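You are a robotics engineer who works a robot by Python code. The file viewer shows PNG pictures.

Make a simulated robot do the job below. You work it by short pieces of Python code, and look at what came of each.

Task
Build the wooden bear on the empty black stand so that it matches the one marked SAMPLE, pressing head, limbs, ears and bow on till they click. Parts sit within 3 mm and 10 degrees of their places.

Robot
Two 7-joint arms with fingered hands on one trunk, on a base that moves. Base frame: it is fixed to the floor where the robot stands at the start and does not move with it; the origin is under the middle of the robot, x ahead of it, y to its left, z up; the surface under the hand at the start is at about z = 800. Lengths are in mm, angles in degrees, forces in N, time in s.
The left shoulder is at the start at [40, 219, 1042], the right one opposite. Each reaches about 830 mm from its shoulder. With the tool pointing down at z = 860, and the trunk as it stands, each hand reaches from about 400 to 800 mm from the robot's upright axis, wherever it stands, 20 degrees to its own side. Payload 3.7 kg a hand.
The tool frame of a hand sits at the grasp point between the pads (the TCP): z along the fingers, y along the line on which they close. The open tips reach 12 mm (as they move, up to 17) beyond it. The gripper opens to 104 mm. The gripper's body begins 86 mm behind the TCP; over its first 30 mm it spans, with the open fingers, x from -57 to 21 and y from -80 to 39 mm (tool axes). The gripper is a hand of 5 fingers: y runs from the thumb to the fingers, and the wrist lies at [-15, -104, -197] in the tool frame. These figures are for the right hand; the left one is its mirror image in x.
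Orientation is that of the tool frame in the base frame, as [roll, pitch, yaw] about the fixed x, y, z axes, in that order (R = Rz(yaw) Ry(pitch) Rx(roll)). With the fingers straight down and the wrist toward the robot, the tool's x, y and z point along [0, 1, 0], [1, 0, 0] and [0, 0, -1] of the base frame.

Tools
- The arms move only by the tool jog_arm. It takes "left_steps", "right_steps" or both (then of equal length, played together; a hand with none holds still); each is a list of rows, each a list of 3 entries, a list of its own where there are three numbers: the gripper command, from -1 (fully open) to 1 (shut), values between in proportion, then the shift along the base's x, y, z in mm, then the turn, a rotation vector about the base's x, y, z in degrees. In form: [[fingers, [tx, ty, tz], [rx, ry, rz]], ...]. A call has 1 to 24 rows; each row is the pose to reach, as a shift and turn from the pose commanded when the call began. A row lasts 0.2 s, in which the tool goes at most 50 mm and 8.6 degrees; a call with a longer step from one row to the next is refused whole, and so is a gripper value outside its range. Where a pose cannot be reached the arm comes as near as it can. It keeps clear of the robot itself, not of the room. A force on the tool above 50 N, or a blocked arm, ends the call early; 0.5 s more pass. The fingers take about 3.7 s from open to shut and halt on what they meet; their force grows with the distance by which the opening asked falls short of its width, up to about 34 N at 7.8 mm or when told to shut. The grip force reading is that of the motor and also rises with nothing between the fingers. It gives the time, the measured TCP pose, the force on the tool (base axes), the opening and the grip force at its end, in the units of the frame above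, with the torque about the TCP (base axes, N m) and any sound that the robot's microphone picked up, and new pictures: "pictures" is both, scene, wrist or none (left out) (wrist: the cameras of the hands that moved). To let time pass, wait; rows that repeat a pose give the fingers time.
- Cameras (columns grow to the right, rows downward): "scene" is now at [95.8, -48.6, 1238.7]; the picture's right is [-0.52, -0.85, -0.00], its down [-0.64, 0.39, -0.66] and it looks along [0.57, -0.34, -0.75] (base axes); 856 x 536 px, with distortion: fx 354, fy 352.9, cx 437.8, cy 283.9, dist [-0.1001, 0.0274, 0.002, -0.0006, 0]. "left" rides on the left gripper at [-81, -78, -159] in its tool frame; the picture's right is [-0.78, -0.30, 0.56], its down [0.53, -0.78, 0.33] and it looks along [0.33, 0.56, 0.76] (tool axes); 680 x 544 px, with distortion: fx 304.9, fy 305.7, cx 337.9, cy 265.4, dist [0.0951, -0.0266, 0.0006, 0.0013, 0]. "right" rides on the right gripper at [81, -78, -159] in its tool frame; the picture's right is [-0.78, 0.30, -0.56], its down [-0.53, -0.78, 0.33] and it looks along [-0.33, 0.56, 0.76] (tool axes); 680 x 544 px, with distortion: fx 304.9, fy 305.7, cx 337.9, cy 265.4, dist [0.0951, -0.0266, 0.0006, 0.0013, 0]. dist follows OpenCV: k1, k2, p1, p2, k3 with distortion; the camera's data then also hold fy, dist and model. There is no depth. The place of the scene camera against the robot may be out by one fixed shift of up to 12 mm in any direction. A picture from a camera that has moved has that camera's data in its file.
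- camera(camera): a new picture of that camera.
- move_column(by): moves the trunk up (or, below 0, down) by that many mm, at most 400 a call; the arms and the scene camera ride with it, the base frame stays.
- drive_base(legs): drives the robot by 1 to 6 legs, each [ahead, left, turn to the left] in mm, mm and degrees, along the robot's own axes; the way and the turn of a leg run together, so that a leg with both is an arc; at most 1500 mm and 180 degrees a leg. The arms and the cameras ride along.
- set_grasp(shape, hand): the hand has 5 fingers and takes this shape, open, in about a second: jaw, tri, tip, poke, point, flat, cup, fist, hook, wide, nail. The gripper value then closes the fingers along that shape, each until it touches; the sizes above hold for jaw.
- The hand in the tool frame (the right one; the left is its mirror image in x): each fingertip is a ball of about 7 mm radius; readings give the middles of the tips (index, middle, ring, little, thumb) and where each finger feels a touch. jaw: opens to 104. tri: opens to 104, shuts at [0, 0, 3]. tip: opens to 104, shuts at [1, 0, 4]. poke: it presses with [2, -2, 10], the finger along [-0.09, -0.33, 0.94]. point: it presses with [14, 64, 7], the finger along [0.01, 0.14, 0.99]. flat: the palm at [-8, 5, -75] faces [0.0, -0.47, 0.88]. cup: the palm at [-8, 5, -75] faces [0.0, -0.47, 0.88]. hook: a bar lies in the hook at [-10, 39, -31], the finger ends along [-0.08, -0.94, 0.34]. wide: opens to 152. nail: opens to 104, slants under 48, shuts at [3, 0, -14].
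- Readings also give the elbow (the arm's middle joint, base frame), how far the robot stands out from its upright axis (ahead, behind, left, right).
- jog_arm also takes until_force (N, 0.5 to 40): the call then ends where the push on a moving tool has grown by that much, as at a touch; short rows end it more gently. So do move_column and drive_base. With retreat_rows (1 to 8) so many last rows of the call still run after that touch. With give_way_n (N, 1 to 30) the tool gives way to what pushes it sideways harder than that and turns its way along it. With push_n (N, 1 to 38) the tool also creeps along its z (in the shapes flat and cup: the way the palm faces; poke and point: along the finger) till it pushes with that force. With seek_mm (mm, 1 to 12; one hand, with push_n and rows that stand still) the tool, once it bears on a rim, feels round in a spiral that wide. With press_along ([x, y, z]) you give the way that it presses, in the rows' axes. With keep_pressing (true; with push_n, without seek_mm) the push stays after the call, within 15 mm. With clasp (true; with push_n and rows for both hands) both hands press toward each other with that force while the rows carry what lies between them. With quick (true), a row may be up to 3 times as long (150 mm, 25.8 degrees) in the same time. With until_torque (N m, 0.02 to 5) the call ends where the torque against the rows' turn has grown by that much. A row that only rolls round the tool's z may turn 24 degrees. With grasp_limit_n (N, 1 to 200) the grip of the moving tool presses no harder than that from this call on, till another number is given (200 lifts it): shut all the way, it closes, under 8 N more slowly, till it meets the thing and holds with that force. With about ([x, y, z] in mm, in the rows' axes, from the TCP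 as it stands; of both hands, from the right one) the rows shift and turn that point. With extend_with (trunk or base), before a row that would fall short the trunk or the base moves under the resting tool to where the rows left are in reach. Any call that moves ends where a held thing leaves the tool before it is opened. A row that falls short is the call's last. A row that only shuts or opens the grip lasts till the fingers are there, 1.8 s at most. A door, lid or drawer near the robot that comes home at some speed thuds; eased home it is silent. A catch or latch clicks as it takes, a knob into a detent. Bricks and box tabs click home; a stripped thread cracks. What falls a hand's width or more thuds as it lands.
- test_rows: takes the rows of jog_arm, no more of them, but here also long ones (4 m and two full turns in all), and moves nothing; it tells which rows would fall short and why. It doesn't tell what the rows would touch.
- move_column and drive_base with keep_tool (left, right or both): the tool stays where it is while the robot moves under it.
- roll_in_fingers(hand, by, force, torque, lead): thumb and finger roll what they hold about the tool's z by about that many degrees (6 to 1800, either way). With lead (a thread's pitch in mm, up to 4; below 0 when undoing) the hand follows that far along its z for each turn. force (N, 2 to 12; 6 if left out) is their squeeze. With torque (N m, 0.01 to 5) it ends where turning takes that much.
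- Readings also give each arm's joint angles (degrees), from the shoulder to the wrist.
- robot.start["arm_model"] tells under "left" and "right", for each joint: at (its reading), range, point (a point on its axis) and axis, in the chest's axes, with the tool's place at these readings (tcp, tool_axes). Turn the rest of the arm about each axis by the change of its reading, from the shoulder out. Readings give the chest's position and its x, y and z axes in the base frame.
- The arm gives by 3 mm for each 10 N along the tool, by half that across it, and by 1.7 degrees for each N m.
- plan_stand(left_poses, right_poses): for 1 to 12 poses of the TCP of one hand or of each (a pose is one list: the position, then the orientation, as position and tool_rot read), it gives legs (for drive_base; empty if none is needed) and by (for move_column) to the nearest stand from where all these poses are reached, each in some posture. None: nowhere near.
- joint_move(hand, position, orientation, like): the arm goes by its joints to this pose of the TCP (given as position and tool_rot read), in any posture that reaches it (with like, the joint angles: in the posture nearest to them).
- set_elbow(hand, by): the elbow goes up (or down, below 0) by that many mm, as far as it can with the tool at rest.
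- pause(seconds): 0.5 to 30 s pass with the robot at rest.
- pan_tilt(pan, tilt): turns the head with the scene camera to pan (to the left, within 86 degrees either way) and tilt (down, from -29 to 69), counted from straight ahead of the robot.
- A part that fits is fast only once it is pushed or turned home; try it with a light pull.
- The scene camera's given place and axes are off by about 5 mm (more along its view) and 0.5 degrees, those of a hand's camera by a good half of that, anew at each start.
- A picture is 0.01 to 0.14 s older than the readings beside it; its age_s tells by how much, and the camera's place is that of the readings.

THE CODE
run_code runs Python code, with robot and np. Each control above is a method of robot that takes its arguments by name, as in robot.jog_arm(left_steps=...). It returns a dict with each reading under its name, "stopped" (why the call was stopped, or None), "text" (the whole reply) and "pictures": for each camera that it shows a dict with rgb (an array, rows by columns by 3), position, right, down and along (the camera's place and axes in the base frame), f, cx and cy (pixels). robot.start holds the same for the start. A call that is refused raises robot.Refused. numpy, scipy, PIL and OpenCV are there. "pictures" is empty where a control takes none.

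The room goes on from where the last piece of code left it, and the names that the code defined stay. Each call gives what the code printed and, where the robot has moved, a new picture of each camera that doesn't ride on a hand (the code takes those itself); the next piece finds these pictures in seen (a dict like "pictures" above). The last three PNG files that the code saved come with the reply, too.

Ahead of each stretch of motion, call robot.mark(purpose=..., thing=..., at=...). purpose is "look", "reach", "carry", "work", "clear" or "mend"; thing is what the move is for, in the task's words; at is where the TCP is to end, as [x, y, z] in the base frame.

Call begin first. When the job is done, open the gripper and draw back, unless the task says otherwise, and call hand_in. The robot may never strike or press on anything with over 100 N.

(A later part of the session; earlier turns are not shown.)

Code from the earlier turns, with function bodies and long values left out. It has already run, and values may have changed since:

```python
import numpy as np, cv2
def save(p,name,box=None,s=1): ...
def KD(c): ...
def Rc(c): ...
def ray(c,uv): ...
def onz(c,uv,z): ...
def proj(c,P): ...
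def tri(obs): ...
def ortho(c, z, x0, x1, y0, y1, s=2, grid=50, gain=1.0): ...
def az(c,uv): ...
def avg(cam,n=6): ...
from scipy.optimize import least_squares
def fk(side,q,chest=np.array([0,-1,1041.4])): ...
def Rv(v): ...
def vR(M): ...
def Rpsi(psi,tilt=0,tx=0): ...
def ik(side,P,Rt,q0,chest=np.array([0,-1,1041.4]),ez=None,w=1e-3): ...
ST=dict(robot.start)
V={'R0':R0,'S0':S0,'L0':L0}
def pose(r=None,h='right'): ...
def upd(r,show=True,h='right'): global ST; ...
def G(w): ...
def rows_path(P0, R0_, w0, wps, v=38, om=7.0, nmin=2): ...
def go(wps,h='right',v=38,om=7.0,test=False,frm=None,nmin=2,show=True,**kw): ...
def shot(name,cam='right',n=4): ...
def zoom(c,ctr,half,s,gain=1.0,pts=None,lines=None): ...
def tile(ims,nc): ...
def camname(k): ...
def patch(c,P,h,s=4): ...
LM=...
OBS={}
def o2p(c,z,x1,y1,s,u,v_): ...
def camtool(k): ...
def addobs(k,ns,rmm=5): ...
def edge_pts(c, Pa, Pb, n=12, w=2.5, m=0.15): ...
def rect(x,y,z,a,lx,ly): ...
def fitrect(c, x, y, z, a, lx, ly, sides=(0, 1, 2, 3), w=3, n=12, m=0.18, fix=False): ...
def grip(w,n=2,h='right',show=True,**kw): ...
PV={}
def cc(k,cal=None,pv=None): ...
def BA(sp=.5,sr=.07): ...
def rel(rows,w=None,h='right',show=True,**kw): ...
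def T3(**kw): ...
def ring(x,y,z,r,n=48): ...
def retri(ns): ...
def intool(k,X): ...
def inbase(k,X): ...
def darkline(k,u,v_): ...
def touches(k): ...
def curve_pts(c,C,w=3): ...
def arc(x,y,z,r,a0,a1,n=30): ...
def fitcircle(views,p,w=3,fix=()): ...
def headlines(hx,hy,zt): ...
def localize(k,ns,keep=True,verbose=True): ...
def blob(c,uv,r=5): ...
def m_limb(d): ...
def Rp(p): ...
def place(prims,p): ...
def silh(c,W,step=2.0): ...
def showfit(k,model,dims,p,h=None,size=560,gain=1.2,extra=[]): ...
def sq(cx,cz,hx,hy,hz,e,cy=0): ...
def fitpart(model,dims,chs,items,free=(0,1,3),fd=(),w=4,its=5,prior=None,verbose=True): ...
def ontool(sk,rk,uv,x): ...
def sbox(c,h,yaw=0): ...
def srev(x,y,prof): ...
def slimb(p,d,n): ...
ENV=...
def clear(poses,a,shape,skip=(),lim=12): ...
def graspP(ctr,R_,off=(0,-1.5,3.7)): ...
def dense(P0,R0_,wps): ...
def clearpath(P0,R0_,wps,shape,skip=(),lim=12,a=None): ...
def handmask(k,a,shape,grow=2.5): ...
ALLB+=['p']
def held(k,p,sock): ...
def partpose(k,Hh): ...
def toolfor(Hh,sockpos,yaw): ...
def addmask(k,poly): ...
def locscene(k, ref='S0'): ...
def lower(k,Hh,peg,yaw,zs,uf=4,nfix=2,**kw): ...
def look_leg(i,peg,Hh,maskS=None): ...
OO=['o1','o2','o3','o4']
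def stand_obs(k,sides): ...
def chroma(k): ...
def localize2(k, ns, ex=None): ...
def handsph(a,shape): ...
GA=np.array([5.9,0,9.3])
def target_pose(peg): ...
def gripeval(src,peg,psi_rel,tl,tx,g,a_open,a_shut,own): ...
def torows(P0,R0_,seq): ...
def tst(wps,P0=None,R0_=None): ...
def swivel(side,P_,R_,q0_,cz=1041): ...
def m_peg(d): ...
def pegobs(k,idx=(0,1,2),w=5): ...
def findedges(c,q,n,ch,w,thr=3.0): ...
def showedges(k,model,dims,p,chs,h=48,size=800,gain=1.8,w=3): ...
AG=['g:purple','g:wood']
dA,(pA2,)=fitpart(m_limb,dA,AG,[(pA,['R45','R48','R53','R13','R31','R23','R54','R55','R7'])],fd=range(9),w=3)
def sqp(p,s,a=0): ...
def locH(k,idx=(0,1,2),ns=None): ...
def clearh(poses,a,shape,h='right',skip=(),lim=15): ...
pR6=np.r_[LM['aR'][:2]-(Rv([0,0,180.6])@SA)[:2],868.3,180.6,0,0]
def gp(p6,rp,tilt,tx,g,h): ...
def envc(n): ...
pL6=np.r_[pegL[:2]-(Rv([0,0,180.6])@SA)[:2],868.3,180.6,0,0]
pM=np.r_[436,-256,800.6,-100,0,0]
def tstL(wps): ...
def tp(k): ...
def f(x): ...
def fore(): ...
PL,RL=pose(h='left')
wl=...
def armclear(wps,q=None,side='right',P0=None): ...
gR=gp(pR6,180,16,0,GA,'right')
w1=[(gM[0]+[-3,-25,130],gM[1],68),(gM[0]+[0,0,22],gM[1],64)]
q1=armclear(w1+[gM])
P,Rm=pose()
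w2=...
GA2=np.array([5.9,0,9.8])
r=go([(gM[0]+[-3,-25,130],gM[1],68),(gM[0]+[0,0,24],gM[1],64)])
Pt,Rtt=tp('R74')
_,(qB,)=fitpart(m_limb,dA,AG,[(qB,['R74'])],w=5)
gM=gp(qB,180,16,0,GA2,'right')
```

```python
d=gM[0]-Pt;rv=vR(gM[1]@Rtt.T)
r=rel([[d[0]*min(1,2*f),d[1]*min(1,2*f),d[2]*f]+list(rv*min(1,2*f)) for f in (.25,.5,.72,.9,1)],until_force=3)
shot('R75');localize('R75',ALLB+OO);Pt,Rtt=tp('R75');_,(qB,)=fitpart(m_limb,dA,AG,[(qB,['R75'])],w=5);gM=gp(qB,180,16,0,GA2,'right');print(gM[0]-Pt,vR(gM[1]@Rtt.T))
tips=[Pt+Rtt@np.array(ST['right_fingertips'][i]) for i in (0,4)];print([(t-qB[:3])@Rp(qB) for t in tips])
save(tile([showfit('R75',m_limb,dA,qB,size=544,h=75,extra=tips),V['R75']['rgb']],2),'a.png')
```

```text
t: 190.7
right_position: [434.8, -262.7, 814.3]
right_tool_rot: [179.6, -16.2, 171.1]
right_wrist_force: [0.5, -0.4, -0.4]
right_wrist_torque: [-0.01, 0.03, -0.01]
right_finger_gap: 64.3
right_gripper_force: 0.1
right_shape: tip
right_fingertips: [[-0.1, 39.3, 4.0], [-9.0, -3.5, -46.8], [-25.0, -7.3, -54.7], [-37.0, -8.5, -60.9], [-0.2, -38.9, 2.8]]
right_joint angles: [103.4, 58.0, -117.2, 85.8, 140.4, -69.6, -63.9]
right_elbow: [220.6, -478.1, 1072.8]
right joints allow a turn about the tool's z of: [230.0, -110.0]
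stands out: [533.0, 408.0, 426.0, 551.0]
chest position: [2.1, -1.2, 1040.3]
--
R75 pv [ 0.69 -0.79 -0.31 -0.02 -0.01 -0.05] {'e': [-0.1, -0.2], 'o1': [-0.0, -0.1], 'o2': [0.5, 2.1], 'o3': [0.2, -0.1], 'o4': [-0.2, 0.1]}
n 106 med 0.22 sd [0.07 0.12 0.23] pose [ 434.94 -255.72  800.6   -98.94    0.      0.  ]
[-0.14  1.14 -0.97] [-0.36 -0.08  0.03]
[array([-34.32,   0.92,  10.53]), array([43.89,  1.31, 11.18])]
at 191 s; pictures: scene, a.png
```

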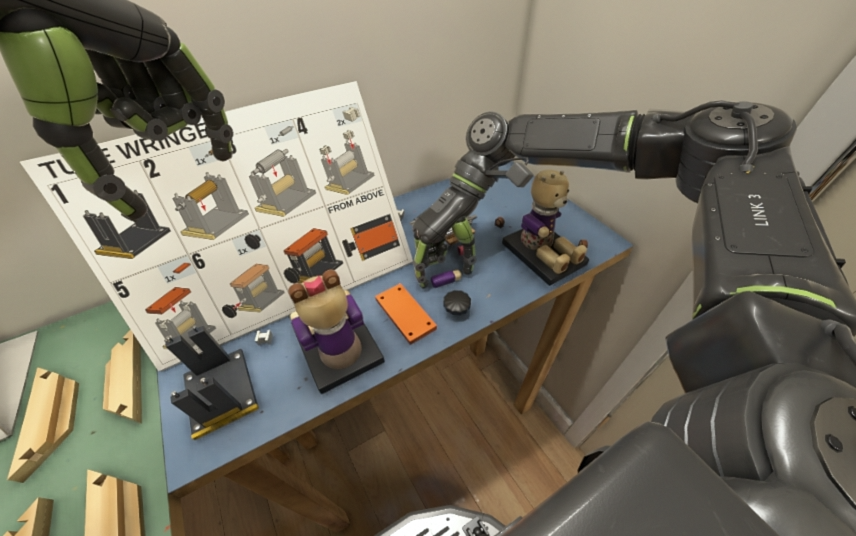

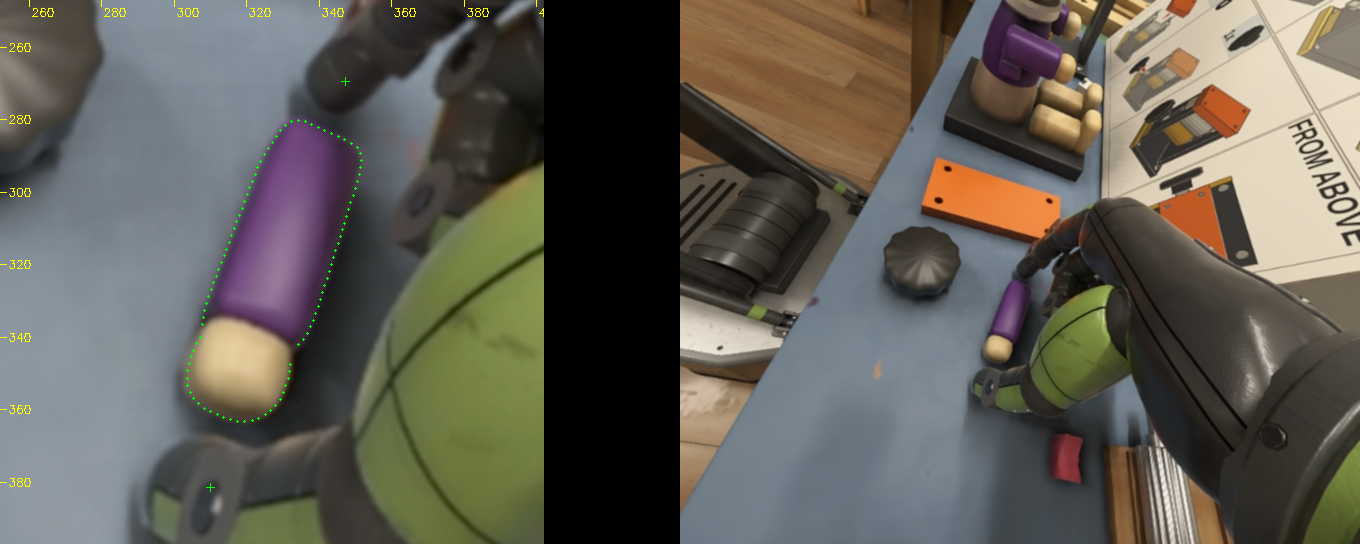

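```python
r=rel([[0,.4,-.7,0,0,0,56],[0,.4,-.7,0,0,0,30],[0,.4,-.7,0,0,0,30]],grasp_limit_n=15)
shot('R76');localize('R76',ALLB+['o1','o3','o4']);_,(ph,)=fitpart(m_limb,dA,AG,[(qB,['R76'])],w=4)
_,(ph2,)=fitpart(m_limb,dA,AG,[(qB,['R76'])],w=4,free=(0,1));Pt,Rtt=tp('R76')
print([((Pt+Rtt@np.array(t))-ph[:3])@Rp(ph) for t in ST['right_touch'] if t is not None and not isinstance(t,str)])
save(tile([showfit('R75',m_limb,dA,qB,size=544),showfit('R76',m_limb,dA,qB,size=544),showfit('R76',m_limb,dA,ph,size=544)],3),'a.png')
```

```text
t: 192.6
right_position: [434.4, -262.4, 814.4]
right_tool_rot: [179.6, -16.2, 171.1]
right_wrist_force: [0.5, -0.4, -0.7]
right_mean force: [-0.01, 0.29, -0.05]
right_wrist_torque: [0.0, 0.0, -0.03]
right_finger_gap: 44.8
right_gripper_force: 15.3
right_shape: tip
right_fingertips: [[-0.6, 29.2, 3.3], [-9.0, -3.9, -53.4], [-24.8, -7.5, -60.8], [-35.1, -8.5, -67.3], [-0.3, -33.2, 3.7]]
right_touch: [[-0.7, 24.7, 4.5], -, -, -, [0.8, -27.8, 2.5]]
right_joint angles: [103.3, 58.0, -117.2, 85.9, 140.3, -69.4, -63.9]
right_elbow: [220.3, -480.0, 1074.0]
right joints allow a turn about the tool's z of: [230.0, -110.0]
stands out: [533.0, 408.0, 426.0, 551.0]
chest position: [2.1, -1.2, 1040.4]
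--
R76 pv [ 1.09  0.08 -0.3  -0.   -0.02 -0.02] {'e': [-0.0, -0.2], 'o1': [0.2, -0.0], 'o3': [0.0, 0.1], 'o4': [-0.1, 0.2]}
n 103 med 0.28 sd [0.07 0.14 0.27] pose [ 434.72 -256.24  800.6   -98.43    0.      0.  ]
n 105 med 0.28 sd [0.06 0.15] pose [ 434.75 -256.39  800.6   -98.94    0.      0.  ]
[array([-21.07,   1.02,   8.33]), array([31.43, -0.3 , 10.42])]
at 193 s; pictures: scene, a.png
```

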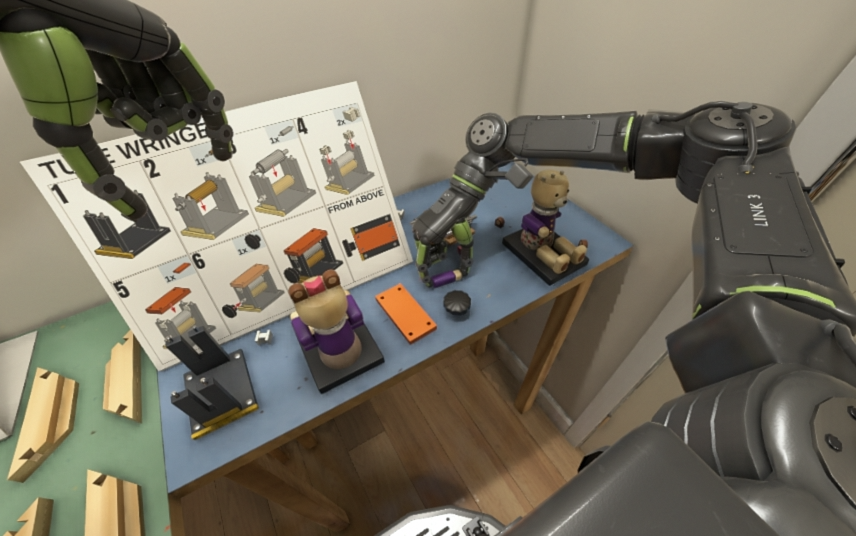

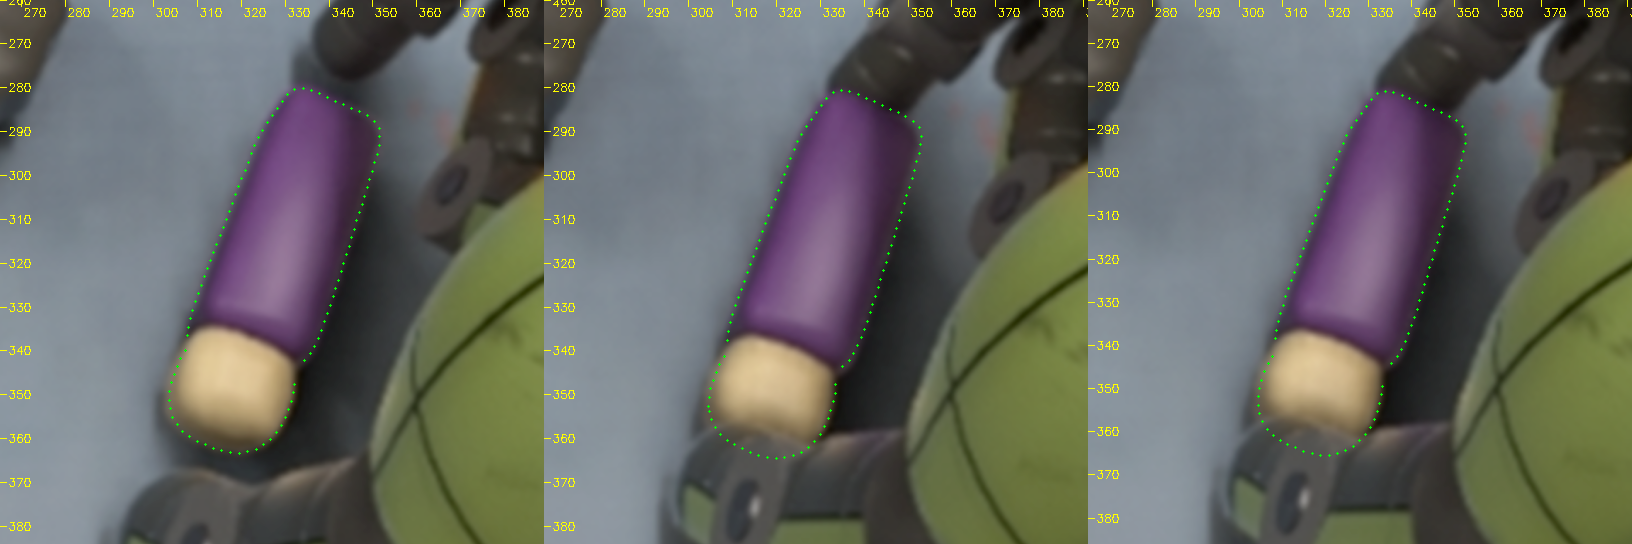

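```python
SA=np.array([-11.7,0,0]);Hh=held('R76',ph,SA);P,Rm=pose()
tg,Rt=toolfor(Hh,np.r_[LM['aR'][:2]+[0,.5],868.3],180.6)
w2=[(P+[0,0,60],Rm,30),(np.array([410,-290,960]),Rpsi(65,14),30),(np.array([372,-410,992]),Rpsi(25,8),30),(np.array([385,-495,972]),Rpsi(3,8),30),(tg+[-6,-13,48],Rpsi(.6,12),30),(tg+[0,-11,17],Rv([-2,0,0])@Rt,30)]
print(vR(Rt@Rpsi(.6,16).T),vR(w2[-1][1]@Rpsi(.6,14).T));o=clearpath(P,Rm,w2,'tip',a=31,lim=25);print(o);tst([(a,b) for a,b,_ in w2])
robot.mark(purpose='carry',thing='right arm of the bear',at=tg.round().tolist())
if min(v[1] for k,v in o.items() if k!='table')>10:
    r=go(w2,v=32)
    shot('R77');localize('R77',ALLB);pp=partpose('R77',Hh);print(pp)
    save(tile([showfit('R77',m_limb,dA,pp,size=544),V['R77']['rgb']],2),'a.png')
```

```text
[ 0.2  -0.27 -0.48] [ 0.2  -0.26 -0.47]
{'table': ('thumb', 5.9, [434.0, -262.0, 818.0]), 'rolls': ('little', 20.7, [434.0, -262.0, 818.0]), 'card': ('little', 23.6, [434.0, -262.0, 818.0]), 'hpegs': ('index', 13.9, [391.0, -496.0, 957.0]), 'bear': ('index', 8.4, [399.0, -497.0, 931.0]), 'wallR': ('wrist', 19.2, [405.0, -495.0, 898.0]), 'ledge': ('index', 20.7, [405.0, -495.0, 898.0])}
    every row is in reach
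at 193 s; pictures: scene
```

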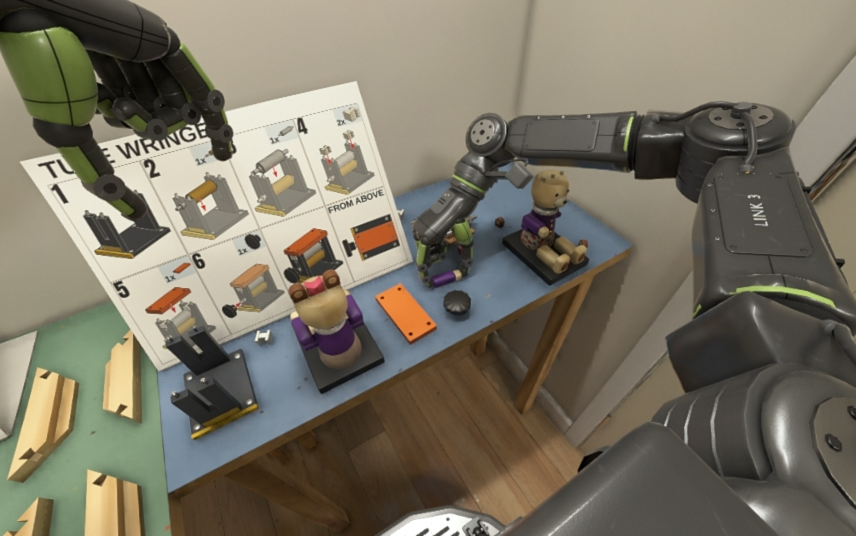

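```python
w2=[(P+[0,0,60],Rm,30),(np.array([410,-290,960]),Rpsi(65,14),30),(np.array([370,-410,994]),Rpsi(25,8),30),(np.array([382,-501,974]),Rpsi(3,6),30),(tg+[-7,-20,48],Rpsi(.6,9.5),30),(tg+[0,-13,16],Rv([-3,0,0])@Rt,30)]
o=clearpath(P,Rm,w2,'tip',a=31,lim=25);print(o);tst([(a,b) for a,b,_ in w2])
if min(v[1] for k,v in o.items() if k!='table')>10:
    r=go(w2,v=32)
    shot('R77');localize('R77',ALLB);pp=partpose('R77',Hh);print(pp)
    save(tile([showfit('R77',m_limb,dA,pp,size=544),V['R77']['rgb']],2),'a.png')
```

```text
{'table': ('thumb', 5.9, [434.0, -262.0, 818.0]), 'rolls': ('little', 20.7, [434.0, -262.0, 818.0]), 'card': ('little', 23.6, [434.0, -262.0, 818.0]), 'hpegs': ('index', 19.9, [390.0, -503.0, 955.0]), 'bear': ('index', 13.3, [405.0, -497.0, 897.0]), 'wallR': ('wrist', 20.5, [405.0, -498.0, 900.0]), 'ledge': ('index', 19.9, [405.0, -497.0, 897.0])}
    every row is in reach
t: 197.2
right_position: [405.3, -495.5, 897.9]
right_tool_rot: [-179.7, -13.0, 90.1]
right_wrist_force: [0.7, 0.1, 0.4]
right_wrist_torque: [-0.02, 0.01, 0.01]
right_finger_gap: 44.3
right_gripper_force: 15.2
right_shape: tip
right_fingertips: [[1.0, 28.6, 4.2], [-8.7, -2.1, -58.9], [-25.6, -4.9, -64.9], [-37.5, -4.7, -70.8], [-0.3, -33.2, 3.7]]
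right_touch: [[1.2, 24.4, 4.3], -, -, -, [-0.3, -26.9, 3.7]]
right_joint angles: [135.1, 100.2, -119.2, 99.1, 96.1, -69.2, 3.9]
right_elbow: [20.7, -534.0, 1006.9]
right joints allow a turn about the tool's z of: [170.0, -110.0]
stands out: [457.0, 408.0, 426.0, 605.0]
chest position: [0.4, -2.1, 1041.7]
--
R77 pv [0. 0. 0. 0. 0. 0.] {}
[ 410.1  -494.27  884.94 -179.33   -0.43    3.19]
at 197 s; pictures: scene, a.png
```

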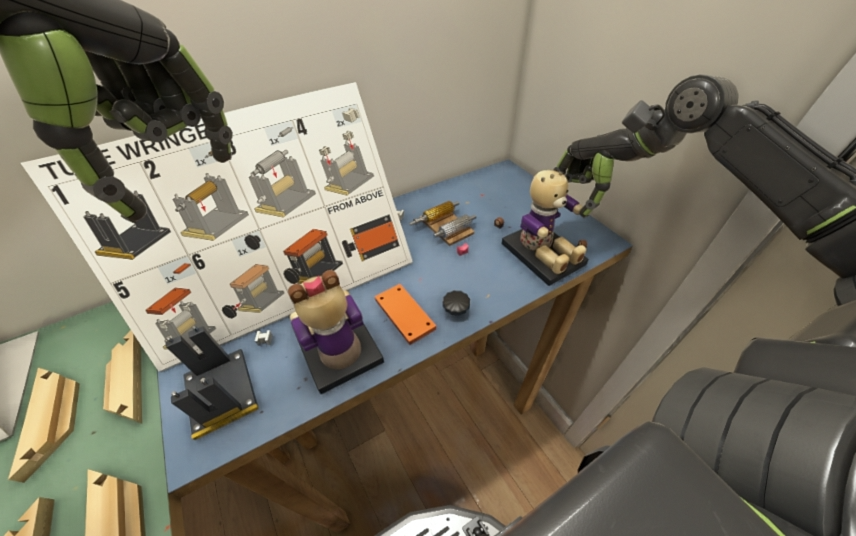

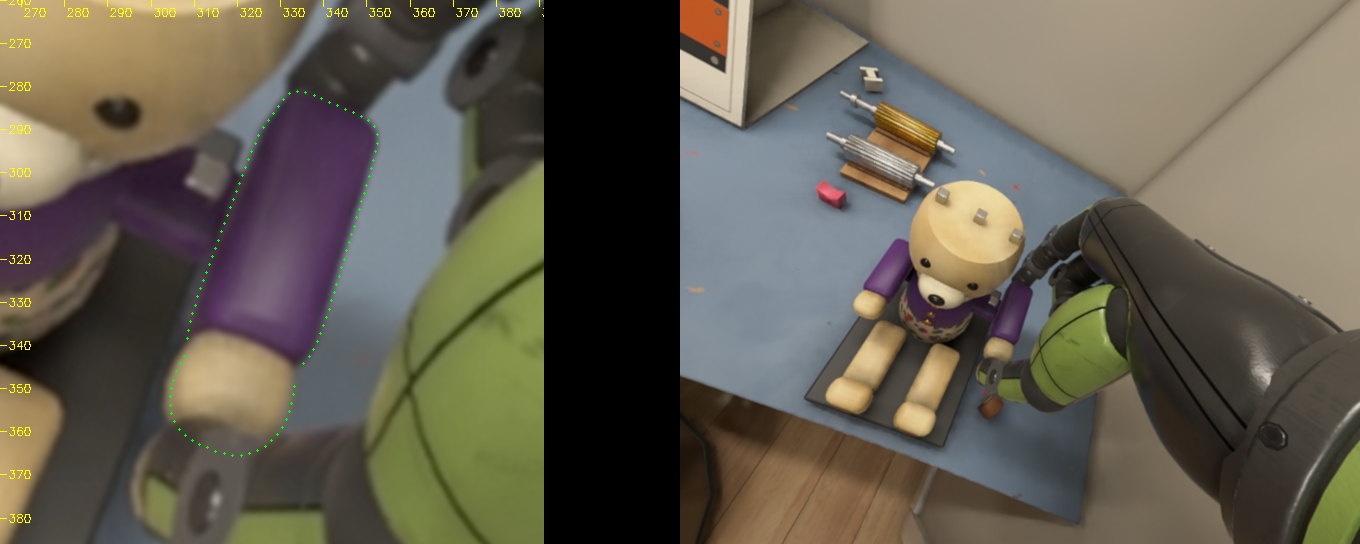

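```python
locH('R77');c=cc('R77');print(stand_obs('R77',(1,2,3)))
pp=partpose('R77',Hh);_,(q,)=fitpart(m_limb,dA,AG,[(pp,['R77'])]);print(pp)
def boxl(p,s,h,a=.6):
    t=sqp(p,s,a);b=sqp(np.array(p)-[0,0,h],s,a);return [t,b]+[[t[i],b[i]] for i in range(4)]
save(tile([zoom(c,LM['aR'],16,17,1.5,lines=[sqp(LM['aR'],5.2)]),zoom(c,LM['aR'],16,17,1.5),zoom(c,LM['H1'],54,5,1.0,lines=[sqp(LM['H%d'%i]+[0,0,3.08],4.7) for i in range(3)]),zoom(c,[200,270],200,1.36,pts=[LM[n] for n in ALLB]),showfit('R77',m_limb,dA,pL6,size=544),showfit('R77',m_limb,dA,q,size=544)],3),'a.png')
```

```text
R77 pv [-1.28  0.81 -0.89 -0.    0.02  0.02] {'H0': [-0.2, 0.2], 'H1': [0.0, 0.1], 'H2': [0.1, -0.3]}
(array([ 397.47, -448.81,   -0.4 ,  126.5 ,   95.  ]), 0.45)
n 98 med 0.16 sd [0.14 0.06 0.2 ] pose [ 408.76 -493.18  884.02 -180.07   -0.45    3.19]
[ 408.76 -493.43  884.02 -179.31   -0.45    3.19]
at 197 s; pictures: a.png
```

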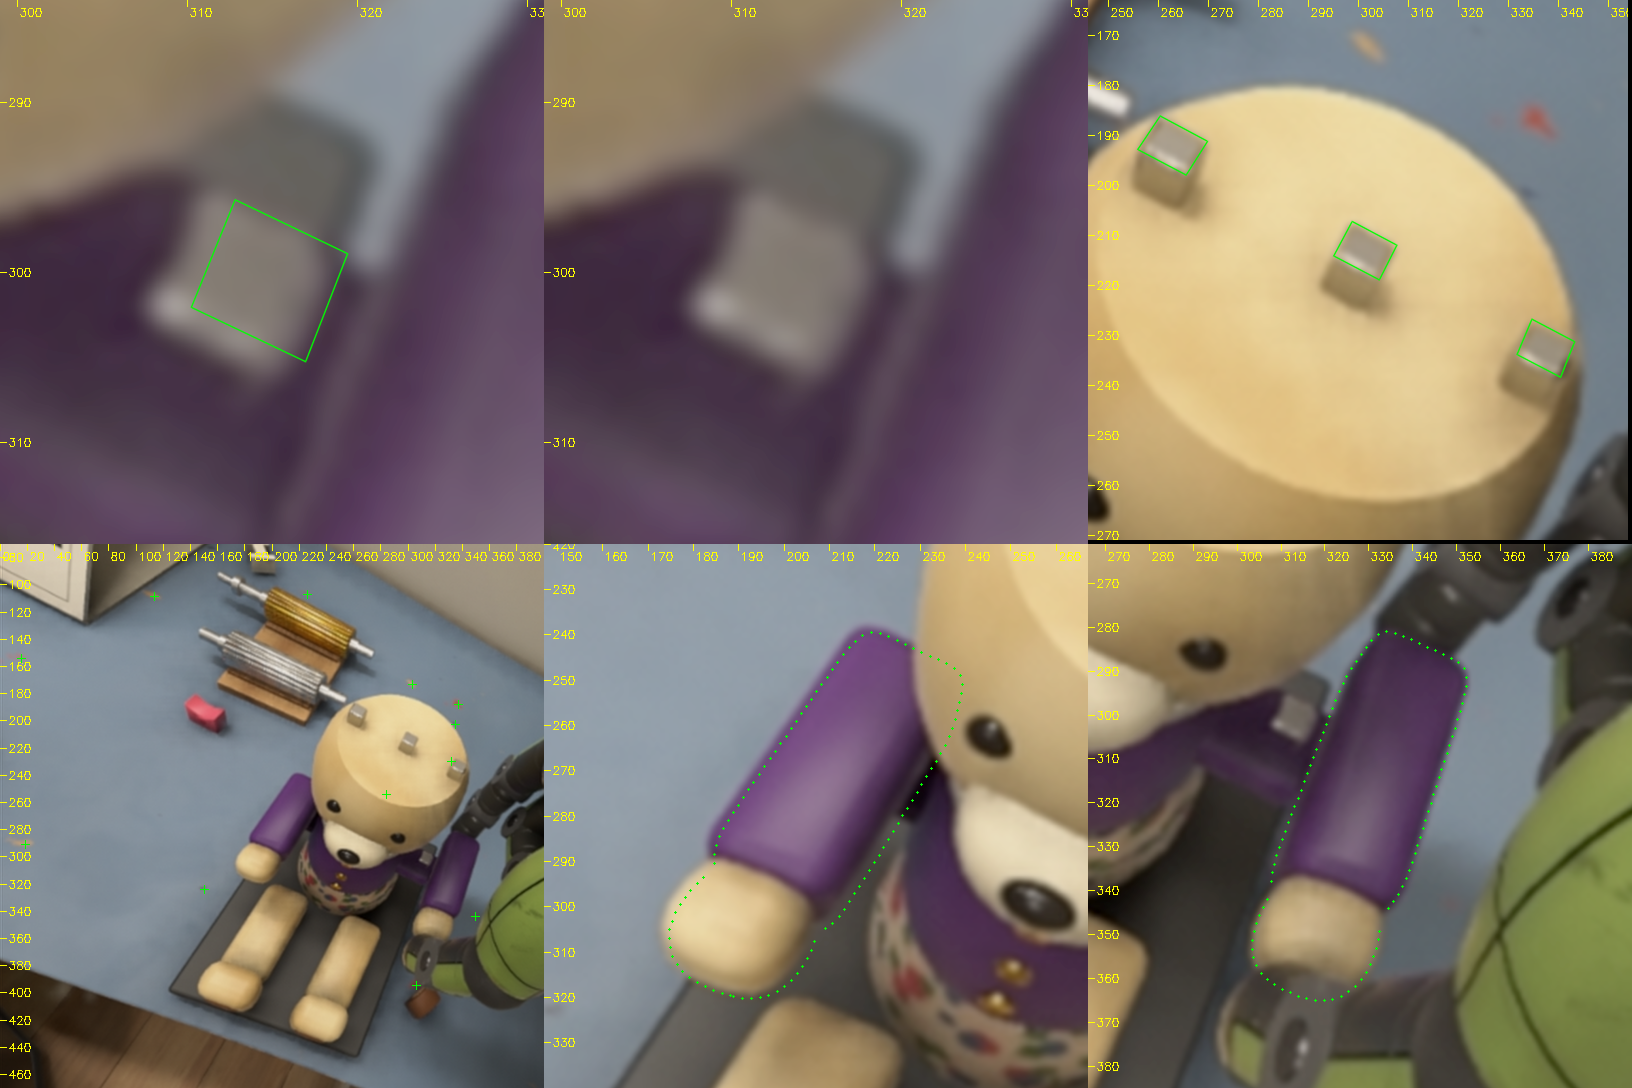

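```python
pegR=onz(c,np.array([313.0,300.4]),876.2);print(pegR);fitpart(m_limb,dA,AG,[(pL6,['R77'])])
q[3]=-179.8;Hh=held('R77',q,SA)
r=lower('R77',Hh,pegR,180.4,[883.5,882.6,881.6,880.6,880.0],uf=3,nfix=4)
shot('R78');locH('R78');pp=partpose('R78',Hh);_,(q,)=fitpart(m_limb,dA,AG,[(pp,['R78'])]);Pt,Rtt=tp('R78');print(pp,Pt+Rtt@Hh['s']-pegR)
c=cc('R78');save(tile([showfit('R78',m_limb,dA,pp,size=544),zoom(c,LM['H1'],54,5,1.0,lines=[sqp(LM['H%d'%i]+[0,0,3.08],4.7) for i in range(3)]),V['R78']['rgb']],3),'a.png')
```

```text
[ 419.73 -481.42  876.2 ]
n 107 med 0.16 sd [0.07 0.06 0.2 ] pose [ 408.48 -414.65  868.3   180.31    0.      0.  ]
shift [-0.73 11.72] turn [ 3.19 -0.43  0.19]
t: 198.4
right_position: [405.0, -485.1, 893.1]
right_tool_rot: [179.3, -16.1, 90.5]
right_wrist_force: [0.4, -0.1, -0.3]
right_wrist_torque: [-0.01, 0.03, 0.02]
right_finger_gap: 44.3
right_gripper_force: 15.4
right_shape: tip
right_fingertips: [[1.0, 28.6, 4.2], [-8.7, -2.1, -58.9], [-25.6, -4.9, -64.9], [-37.5, -4.7, -70.8], [-0.3, -33.2, 3.7]]
right_touch: [[1.9, 24.9, 4.1], -, -, -, [0.1, -27.9, 2.3]]
right_joint angles: [137.6, 101.5, -122.0, 100.0, 97.8, -68.0, 4.5]
right_elbow: [18.2, -533.9, 999.6]
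right joints allow a turn about the tool's z of: [170.0, -110.0]
stands out: [456.0, 408.0, 425.0, 605.0]
chest position: [0.7, -2.0, 1041.5]
--
R78 pv [ 0.47  2.39 -1.   -0.17 -0.02 -0.02] {'a': [0.5, 0.2], 'e': [0.2, 0.3], 'f': [0.3, -0.3], 'j': [0.5, 0.5], 'H0': [-0.4, -0.1], 'H1': [0.1, 0.1], 'H2': [-0.1, -0.1]}
n 89 med 0.17 sd [0.18 0.07 0.22] pose [ 409.04 -481.28  880.03 -180.06    0.34    0.3 ]
[ 409.23 -481.32  880.03 -179.71    0.34    0.3 ] [1.2  0.16 3.9 ]
at 198 s; pictures: scene
```

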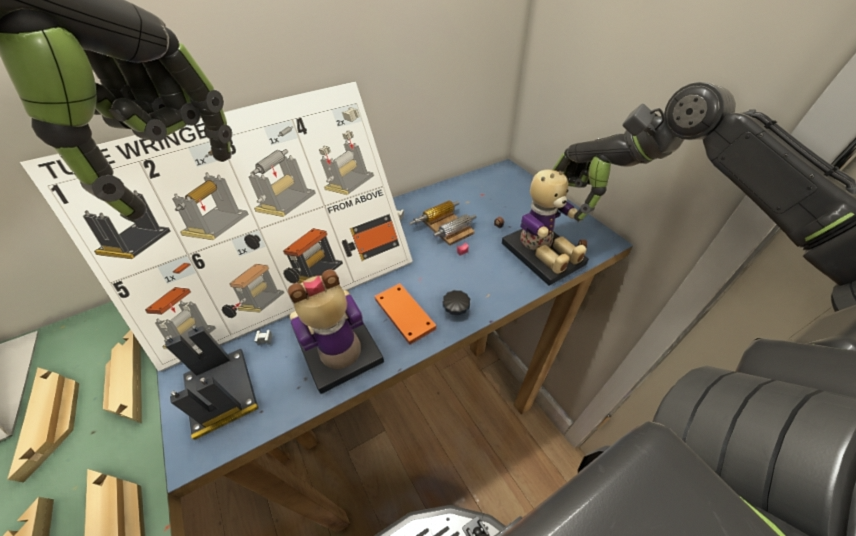

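```python
def locP(k,idx=(0,1,2),verbose=True):
    for key in [x for x in OBS if x[0]==k]: del OBS[key]
    for it in range(2):
        pegobs(k,idx,w=5 if it==0 else 3);ob={n:uv for (kk,n),uv in OBS.items() if kk==k}
        f=lambda d:np.concatenate([(proj(cc(k,pv=d),LM[n])-uv)/.2 for n,uv in ob.items()]+[d/[1,1,1,.02,.02,.02]])
        PV[k]=least_squares(f,np.zeros(6),loss='soft_l1',f_scale=2).x
    if verbose: print(k,'pv',PV[k],{n:(proj(cc(k),LM[n])-uv).round(1).tolist() for n,uv in ob.items()})
def chk(k):
    locP(k);pp=partpose(k,Hh);_,(q,)=fitpart(m_limb,dA,AG,[(pp,[k])]);fitpart(m_limb,dA,AG,[(pL6,[k])])
    Pt,Rtt=tp(k);print('sock-peg',Pt+Rtt@Hh['s']-pegR,q[:3]+Rp(q)@SA-pegR)
    save(tile([showfit(k,m_limb,dA,pp,size=544),V[k]['rgb']],2),'a.png')
chk('R78')
```

```text
R78 pv [ 0.16  2.03 -0.59  0.    0.    0.  ] {'H0': [-0.1, 0.1], 'H1': [0.2, 0.1], 'H2': [-0.1, -0.2]}
n 89 med 0.17 sd [0.18 0.07 0.22] pose [ 408.69 -481.06  880.33 -180.04    0.33    0.14]
n 107 med 0.18 sd [0.08 0.06 0.21] pose [ 408.34 -414.73  868.3   180.38    0.      0.  ]
sock-peg [0.85 0.39 4.2 ] [0.66 0.35 4.2 ]
at 198 s; pictures: a.png
```

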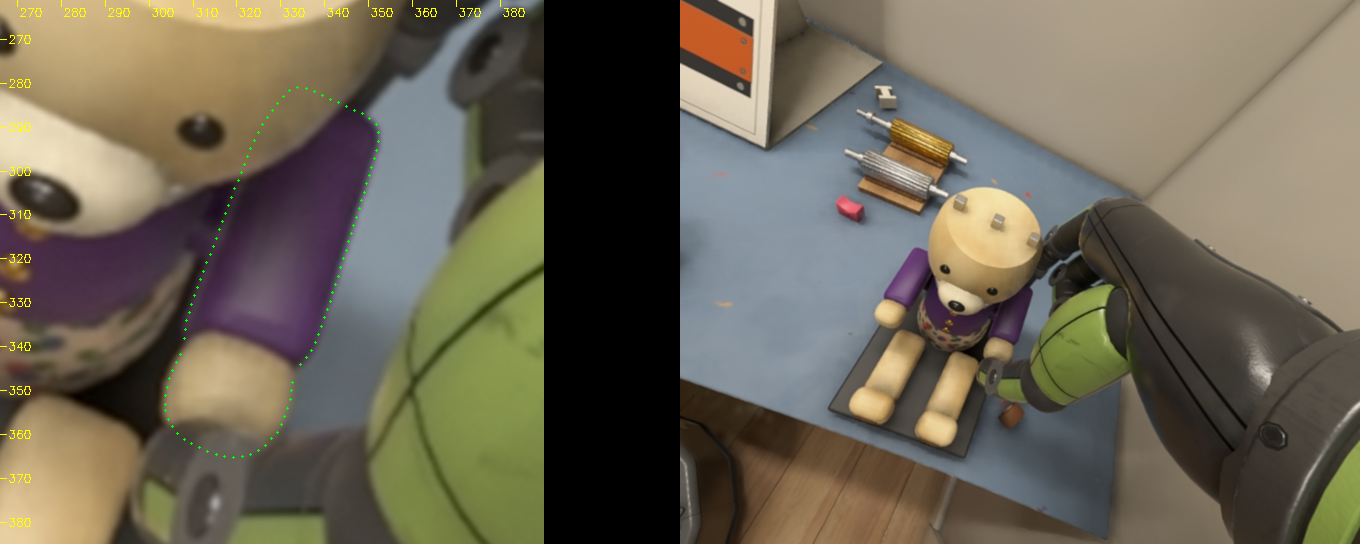

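```python
robot.mark(purpose='work',thing='right arm of the bear',at=tg.round().tolist())
r=rel([[-.5,-.35,-1.2],[-.5,-.35,-2.4]],until_force=3,show=False);print(r['right_wrist_force'])
shot('R79');PV['R79']=PV['R78'].copy();chk('R79')
```

```text
[-0.2, -0.3, 0.1]
R79 pv [ 0.84  1.11  0.53 -0.   -0.    0.  ] {'H0': [-0.2, 0.2], 'H1': [0.1, 0.1], 'H2': [0.0, -0.4]}
n 89 med 0.18 sd [0.17 0.07 0.23] pose [ 408.48 -481.09  878.49 -180.13    0.21   -0.02]
n 108 med 0.16 sd [0.08 0.06 0.21] pose [ 408.07 -414.53  868.3   180.17    0.      0.  ]
sock-peg [0.71 0.36 2.33] [0.46 0.3  2.33]
at 199 s; pictures: scene, a.png
```

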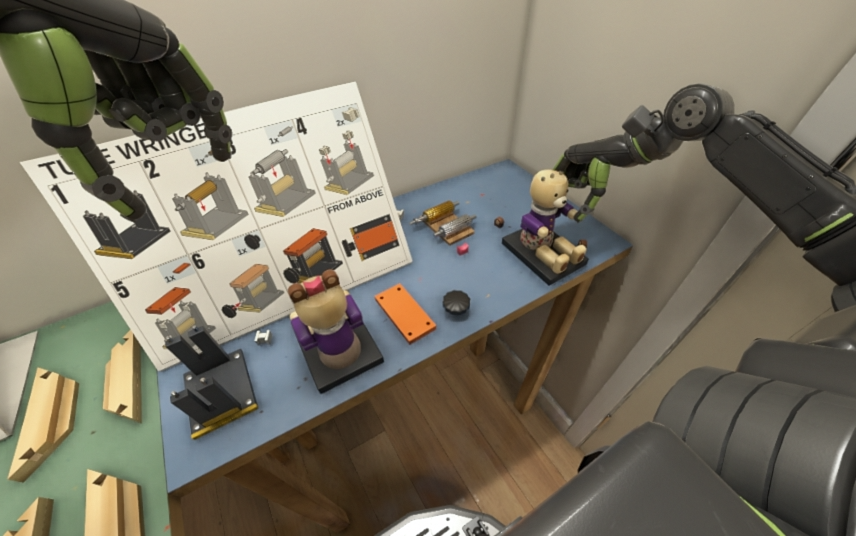

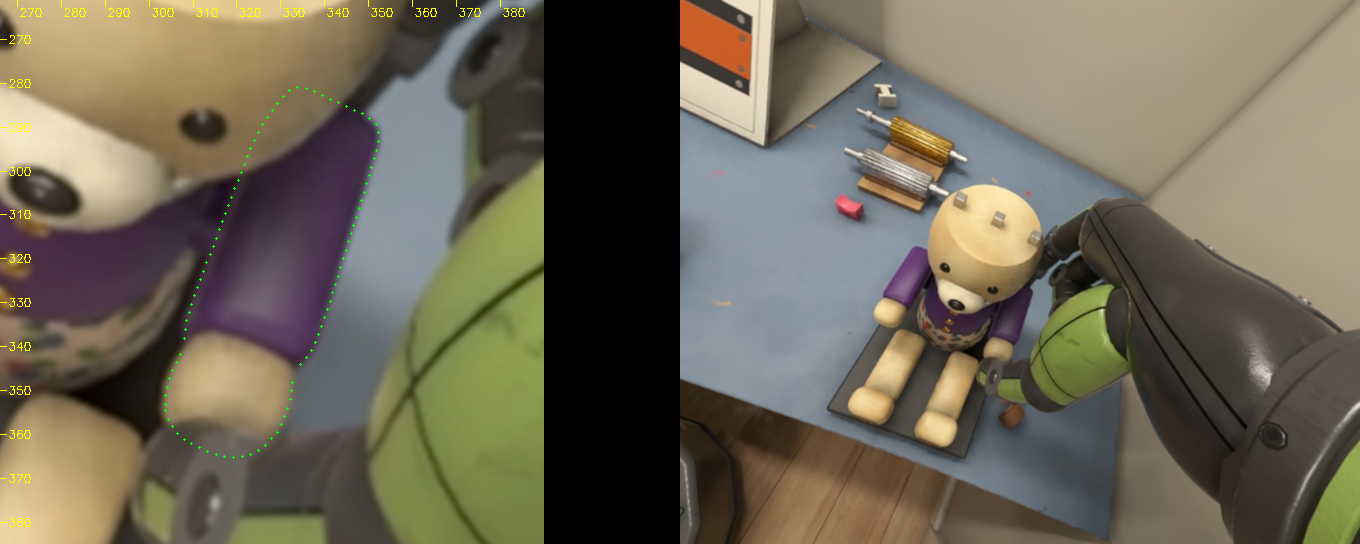

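```python
dx,dy=-.45,-.3
r=rel([[dx,dy,z] for z in (-.6,-1.5,-2.6,-4,-5.5,-7,-8.5,-10,-11.5)],until_force=4)
shot('R80');PV['R80']=PV['R79'].copy();chk('R80')
```

```text
t: 201.7
right_position: [405.8, -485.4, 881.1]
right_tool_rot: [179.4, -16.2, 90.4]
right_wrist_force: [-2.2, 0.6, 1.5]
right_wrist_torque: [0.01, 0.03, 0.01]
right_finger_gap: 44.3
right_gripper_force: 15.2
right_shape: tip
right_fingertips: [[1.0, 28.6, 4.2], [-8.7, -2.1, -58.9], [-25.6, -4.9, -64.9], [-37.5, -4.7, -70.8], [-0.3, -33.2, 3.7]]
right_touch: [[1.8, 25.0, 4.4], -, -, -, [-0.4, -27.9, 3.4]]
right_joint angles: [136.4, 101.8, -122.9, 99.9, 97.8, -66.1, 3.6]
right_elbow: [13.3, -532.2, 1000.9]
right joints allow a turn about the tool's z of: [180.0, -110.0]
stands out: [456.0, 408.0, 425.0, 605.0]
chest position: [0.4, -1.8, 1041.5]
heard: snap
stopped in row 9 (right hand): the force on the tool changed by as much as was asked; the commanded pose now lies on the row's line, as far along as the tool got
--
STOPPED stopped in row 9 (right hand): the force on the tool changed by as much as was asked; the commanded pose now lies on the row's line, as far along as the tool got
R80 pv [ 0.95  1.02 -0.42 -0.   -0.    0.  ] {'H0': [-0.1, 0.2], 'H1': [0.1, 0.1], 'H2': [-0.0, -0.3]}
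n 90 med 0.2 sd [0.16 0.07 0.23] pose [ 408.11 -482.15  868.38 -179.92    0.13    0.09]
n 111 med 0.15 sd [0.07 0.06 0.19] pose [ 407.72 -415.48  868.3   181.38    0.      0.  ]
sock-peg [ 0.37 -0.74 -7.79] [ 0.08 -0.72 -7.79]
at 202 s; pictures: scene, a.png
```

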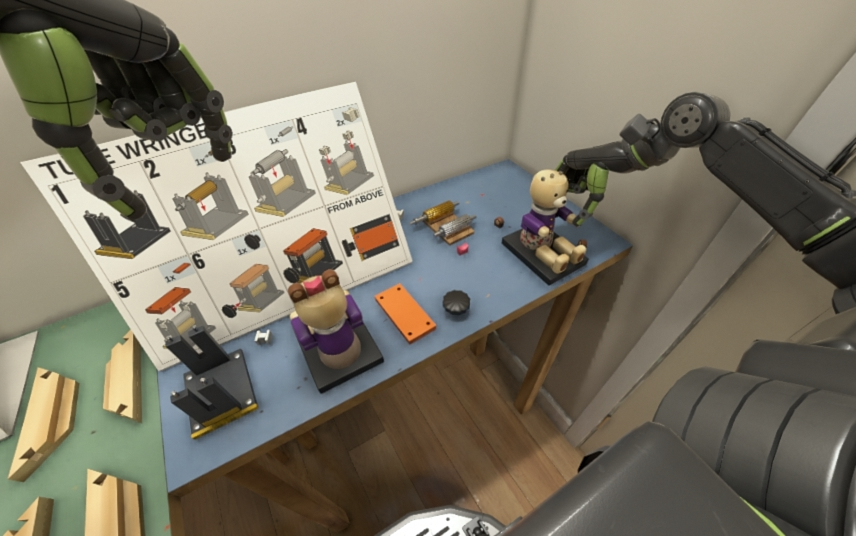

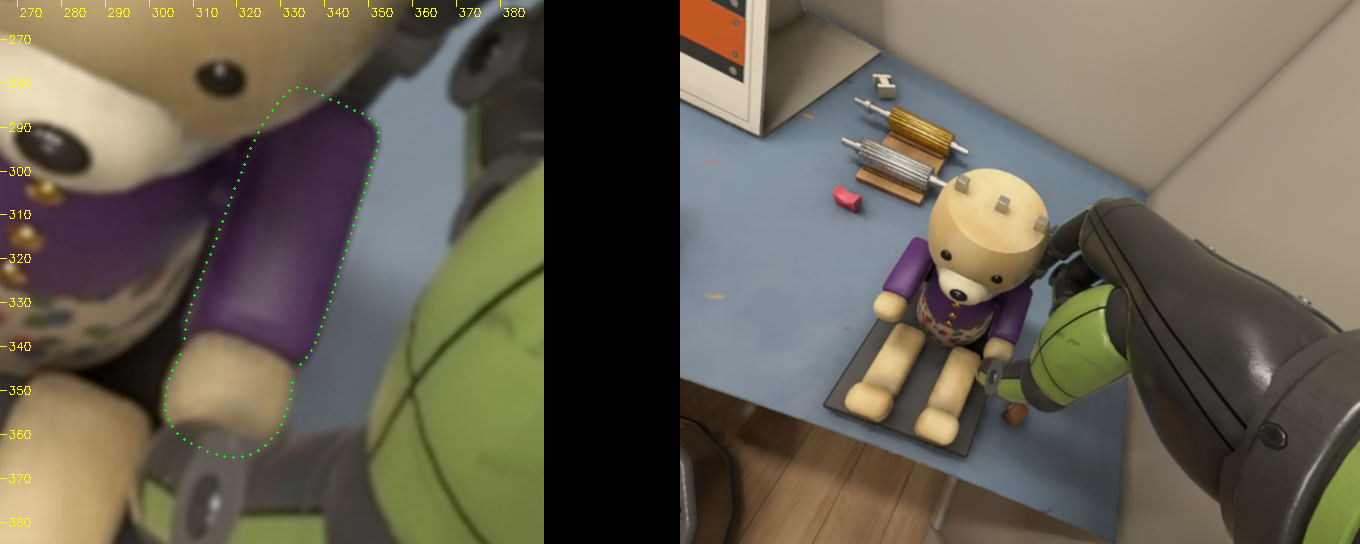

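```python
r=rel([[0,0,-1.2],[-.2,0,-2.5],[-.2,0,-2.5],[-.3,0,-1],[-.4,0,.8],[-.4,0,1.8]],show=False);print(r['right_position'],r['right_wrist_force'],r.get('heard'))
r=rel([[0,0,z] for z in (.9,1.8,2.7,3.6,3.6)],until_force=2.2)
shot('R81');PV['R81']=PV['R80'].copy();chk('R81')
fitpart(m_limb,dA,AG,[(np.array([407.72,-415.48,868.3,181.38,0,0]),['R81'])],free=(2,))
save(tile([zoom(cc(k),[405,-449,865],80,4) for k in ('R80','R81')],2),'b.png')
```

```text
[404.2, -487.0, 881.6] [0.9, 1.1, -1.1] None
t: 204.5
right_position: [403.4, -485.0, 883.6]
right_tool_rot: [179.3, -16.1, 90.4]
right_wrist_force: [-0.1, 1.1, -1.0]
right_wrist_torque: [-0.05, 0.02, 0.01]
right_finger_gap: 44.5
right_gripper_force: 15.2
right_shape: tip
right_fingertips: [[1.0, 28.6, 4.2], [-8.7, -2.1, -58.9], [-25.1, -3.6, -65.3], [-37.5, -4.7, -70.8], [0.2, -33.0, 2.8]]
right_touch: [[1.1, 25.8, 4.0], -, -, -, [0.2, -27.3, 1.9]]
right_joint angles: [136.1, 102.0, -122.1, 100.0, 97.8, -66.6, 3.8]
right_elbow: [16.3, -531.6, 998.0]
right joints allow a turn about the tool's z of: [170.0, -110.0]
stands out: [455.0, 408.0, 426.0, 605.0]
chest position: [0.9, -1.9, 1041.5]
stopped in row 5 (right hand): the force on the tool changed by as much as was asked; the commanded pose now lies on the row's line, as far along as the tool got
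--
STOPPED stopped in row 5 (right hand): the force on the tool changed by as much as was asked; the commanded pose now lies on the row's line, as far along as the tool got
R81 pv [-0.04  0.22  0.52  0.   -0.   -0.  ] {'H0': [-0.1, -0.2], 'H1': [0.2, 0.2], 'H2': [-0.1, 0.0]}
n 90 med 0.17 sd [0.16 0.07 0.23] pose [ 408.05 -482.49  871.01 -179.98    0.22    0.01]
n 110 med 0.16 sd [0.08 0.06 0.21] pose [ 408.29 -415.39  868.3   181.21    0.      0.  ]
sock-peg [ 0.01 -1.27 -5.14] [ 0.02 -1.07 -5.14]
n 111 med 0.29 sd [0.19] pose [ 407.72 -415.48  869.3   181.38    0.      0.  ]
at 204 s; pictures: scene, a.png, b.png
```

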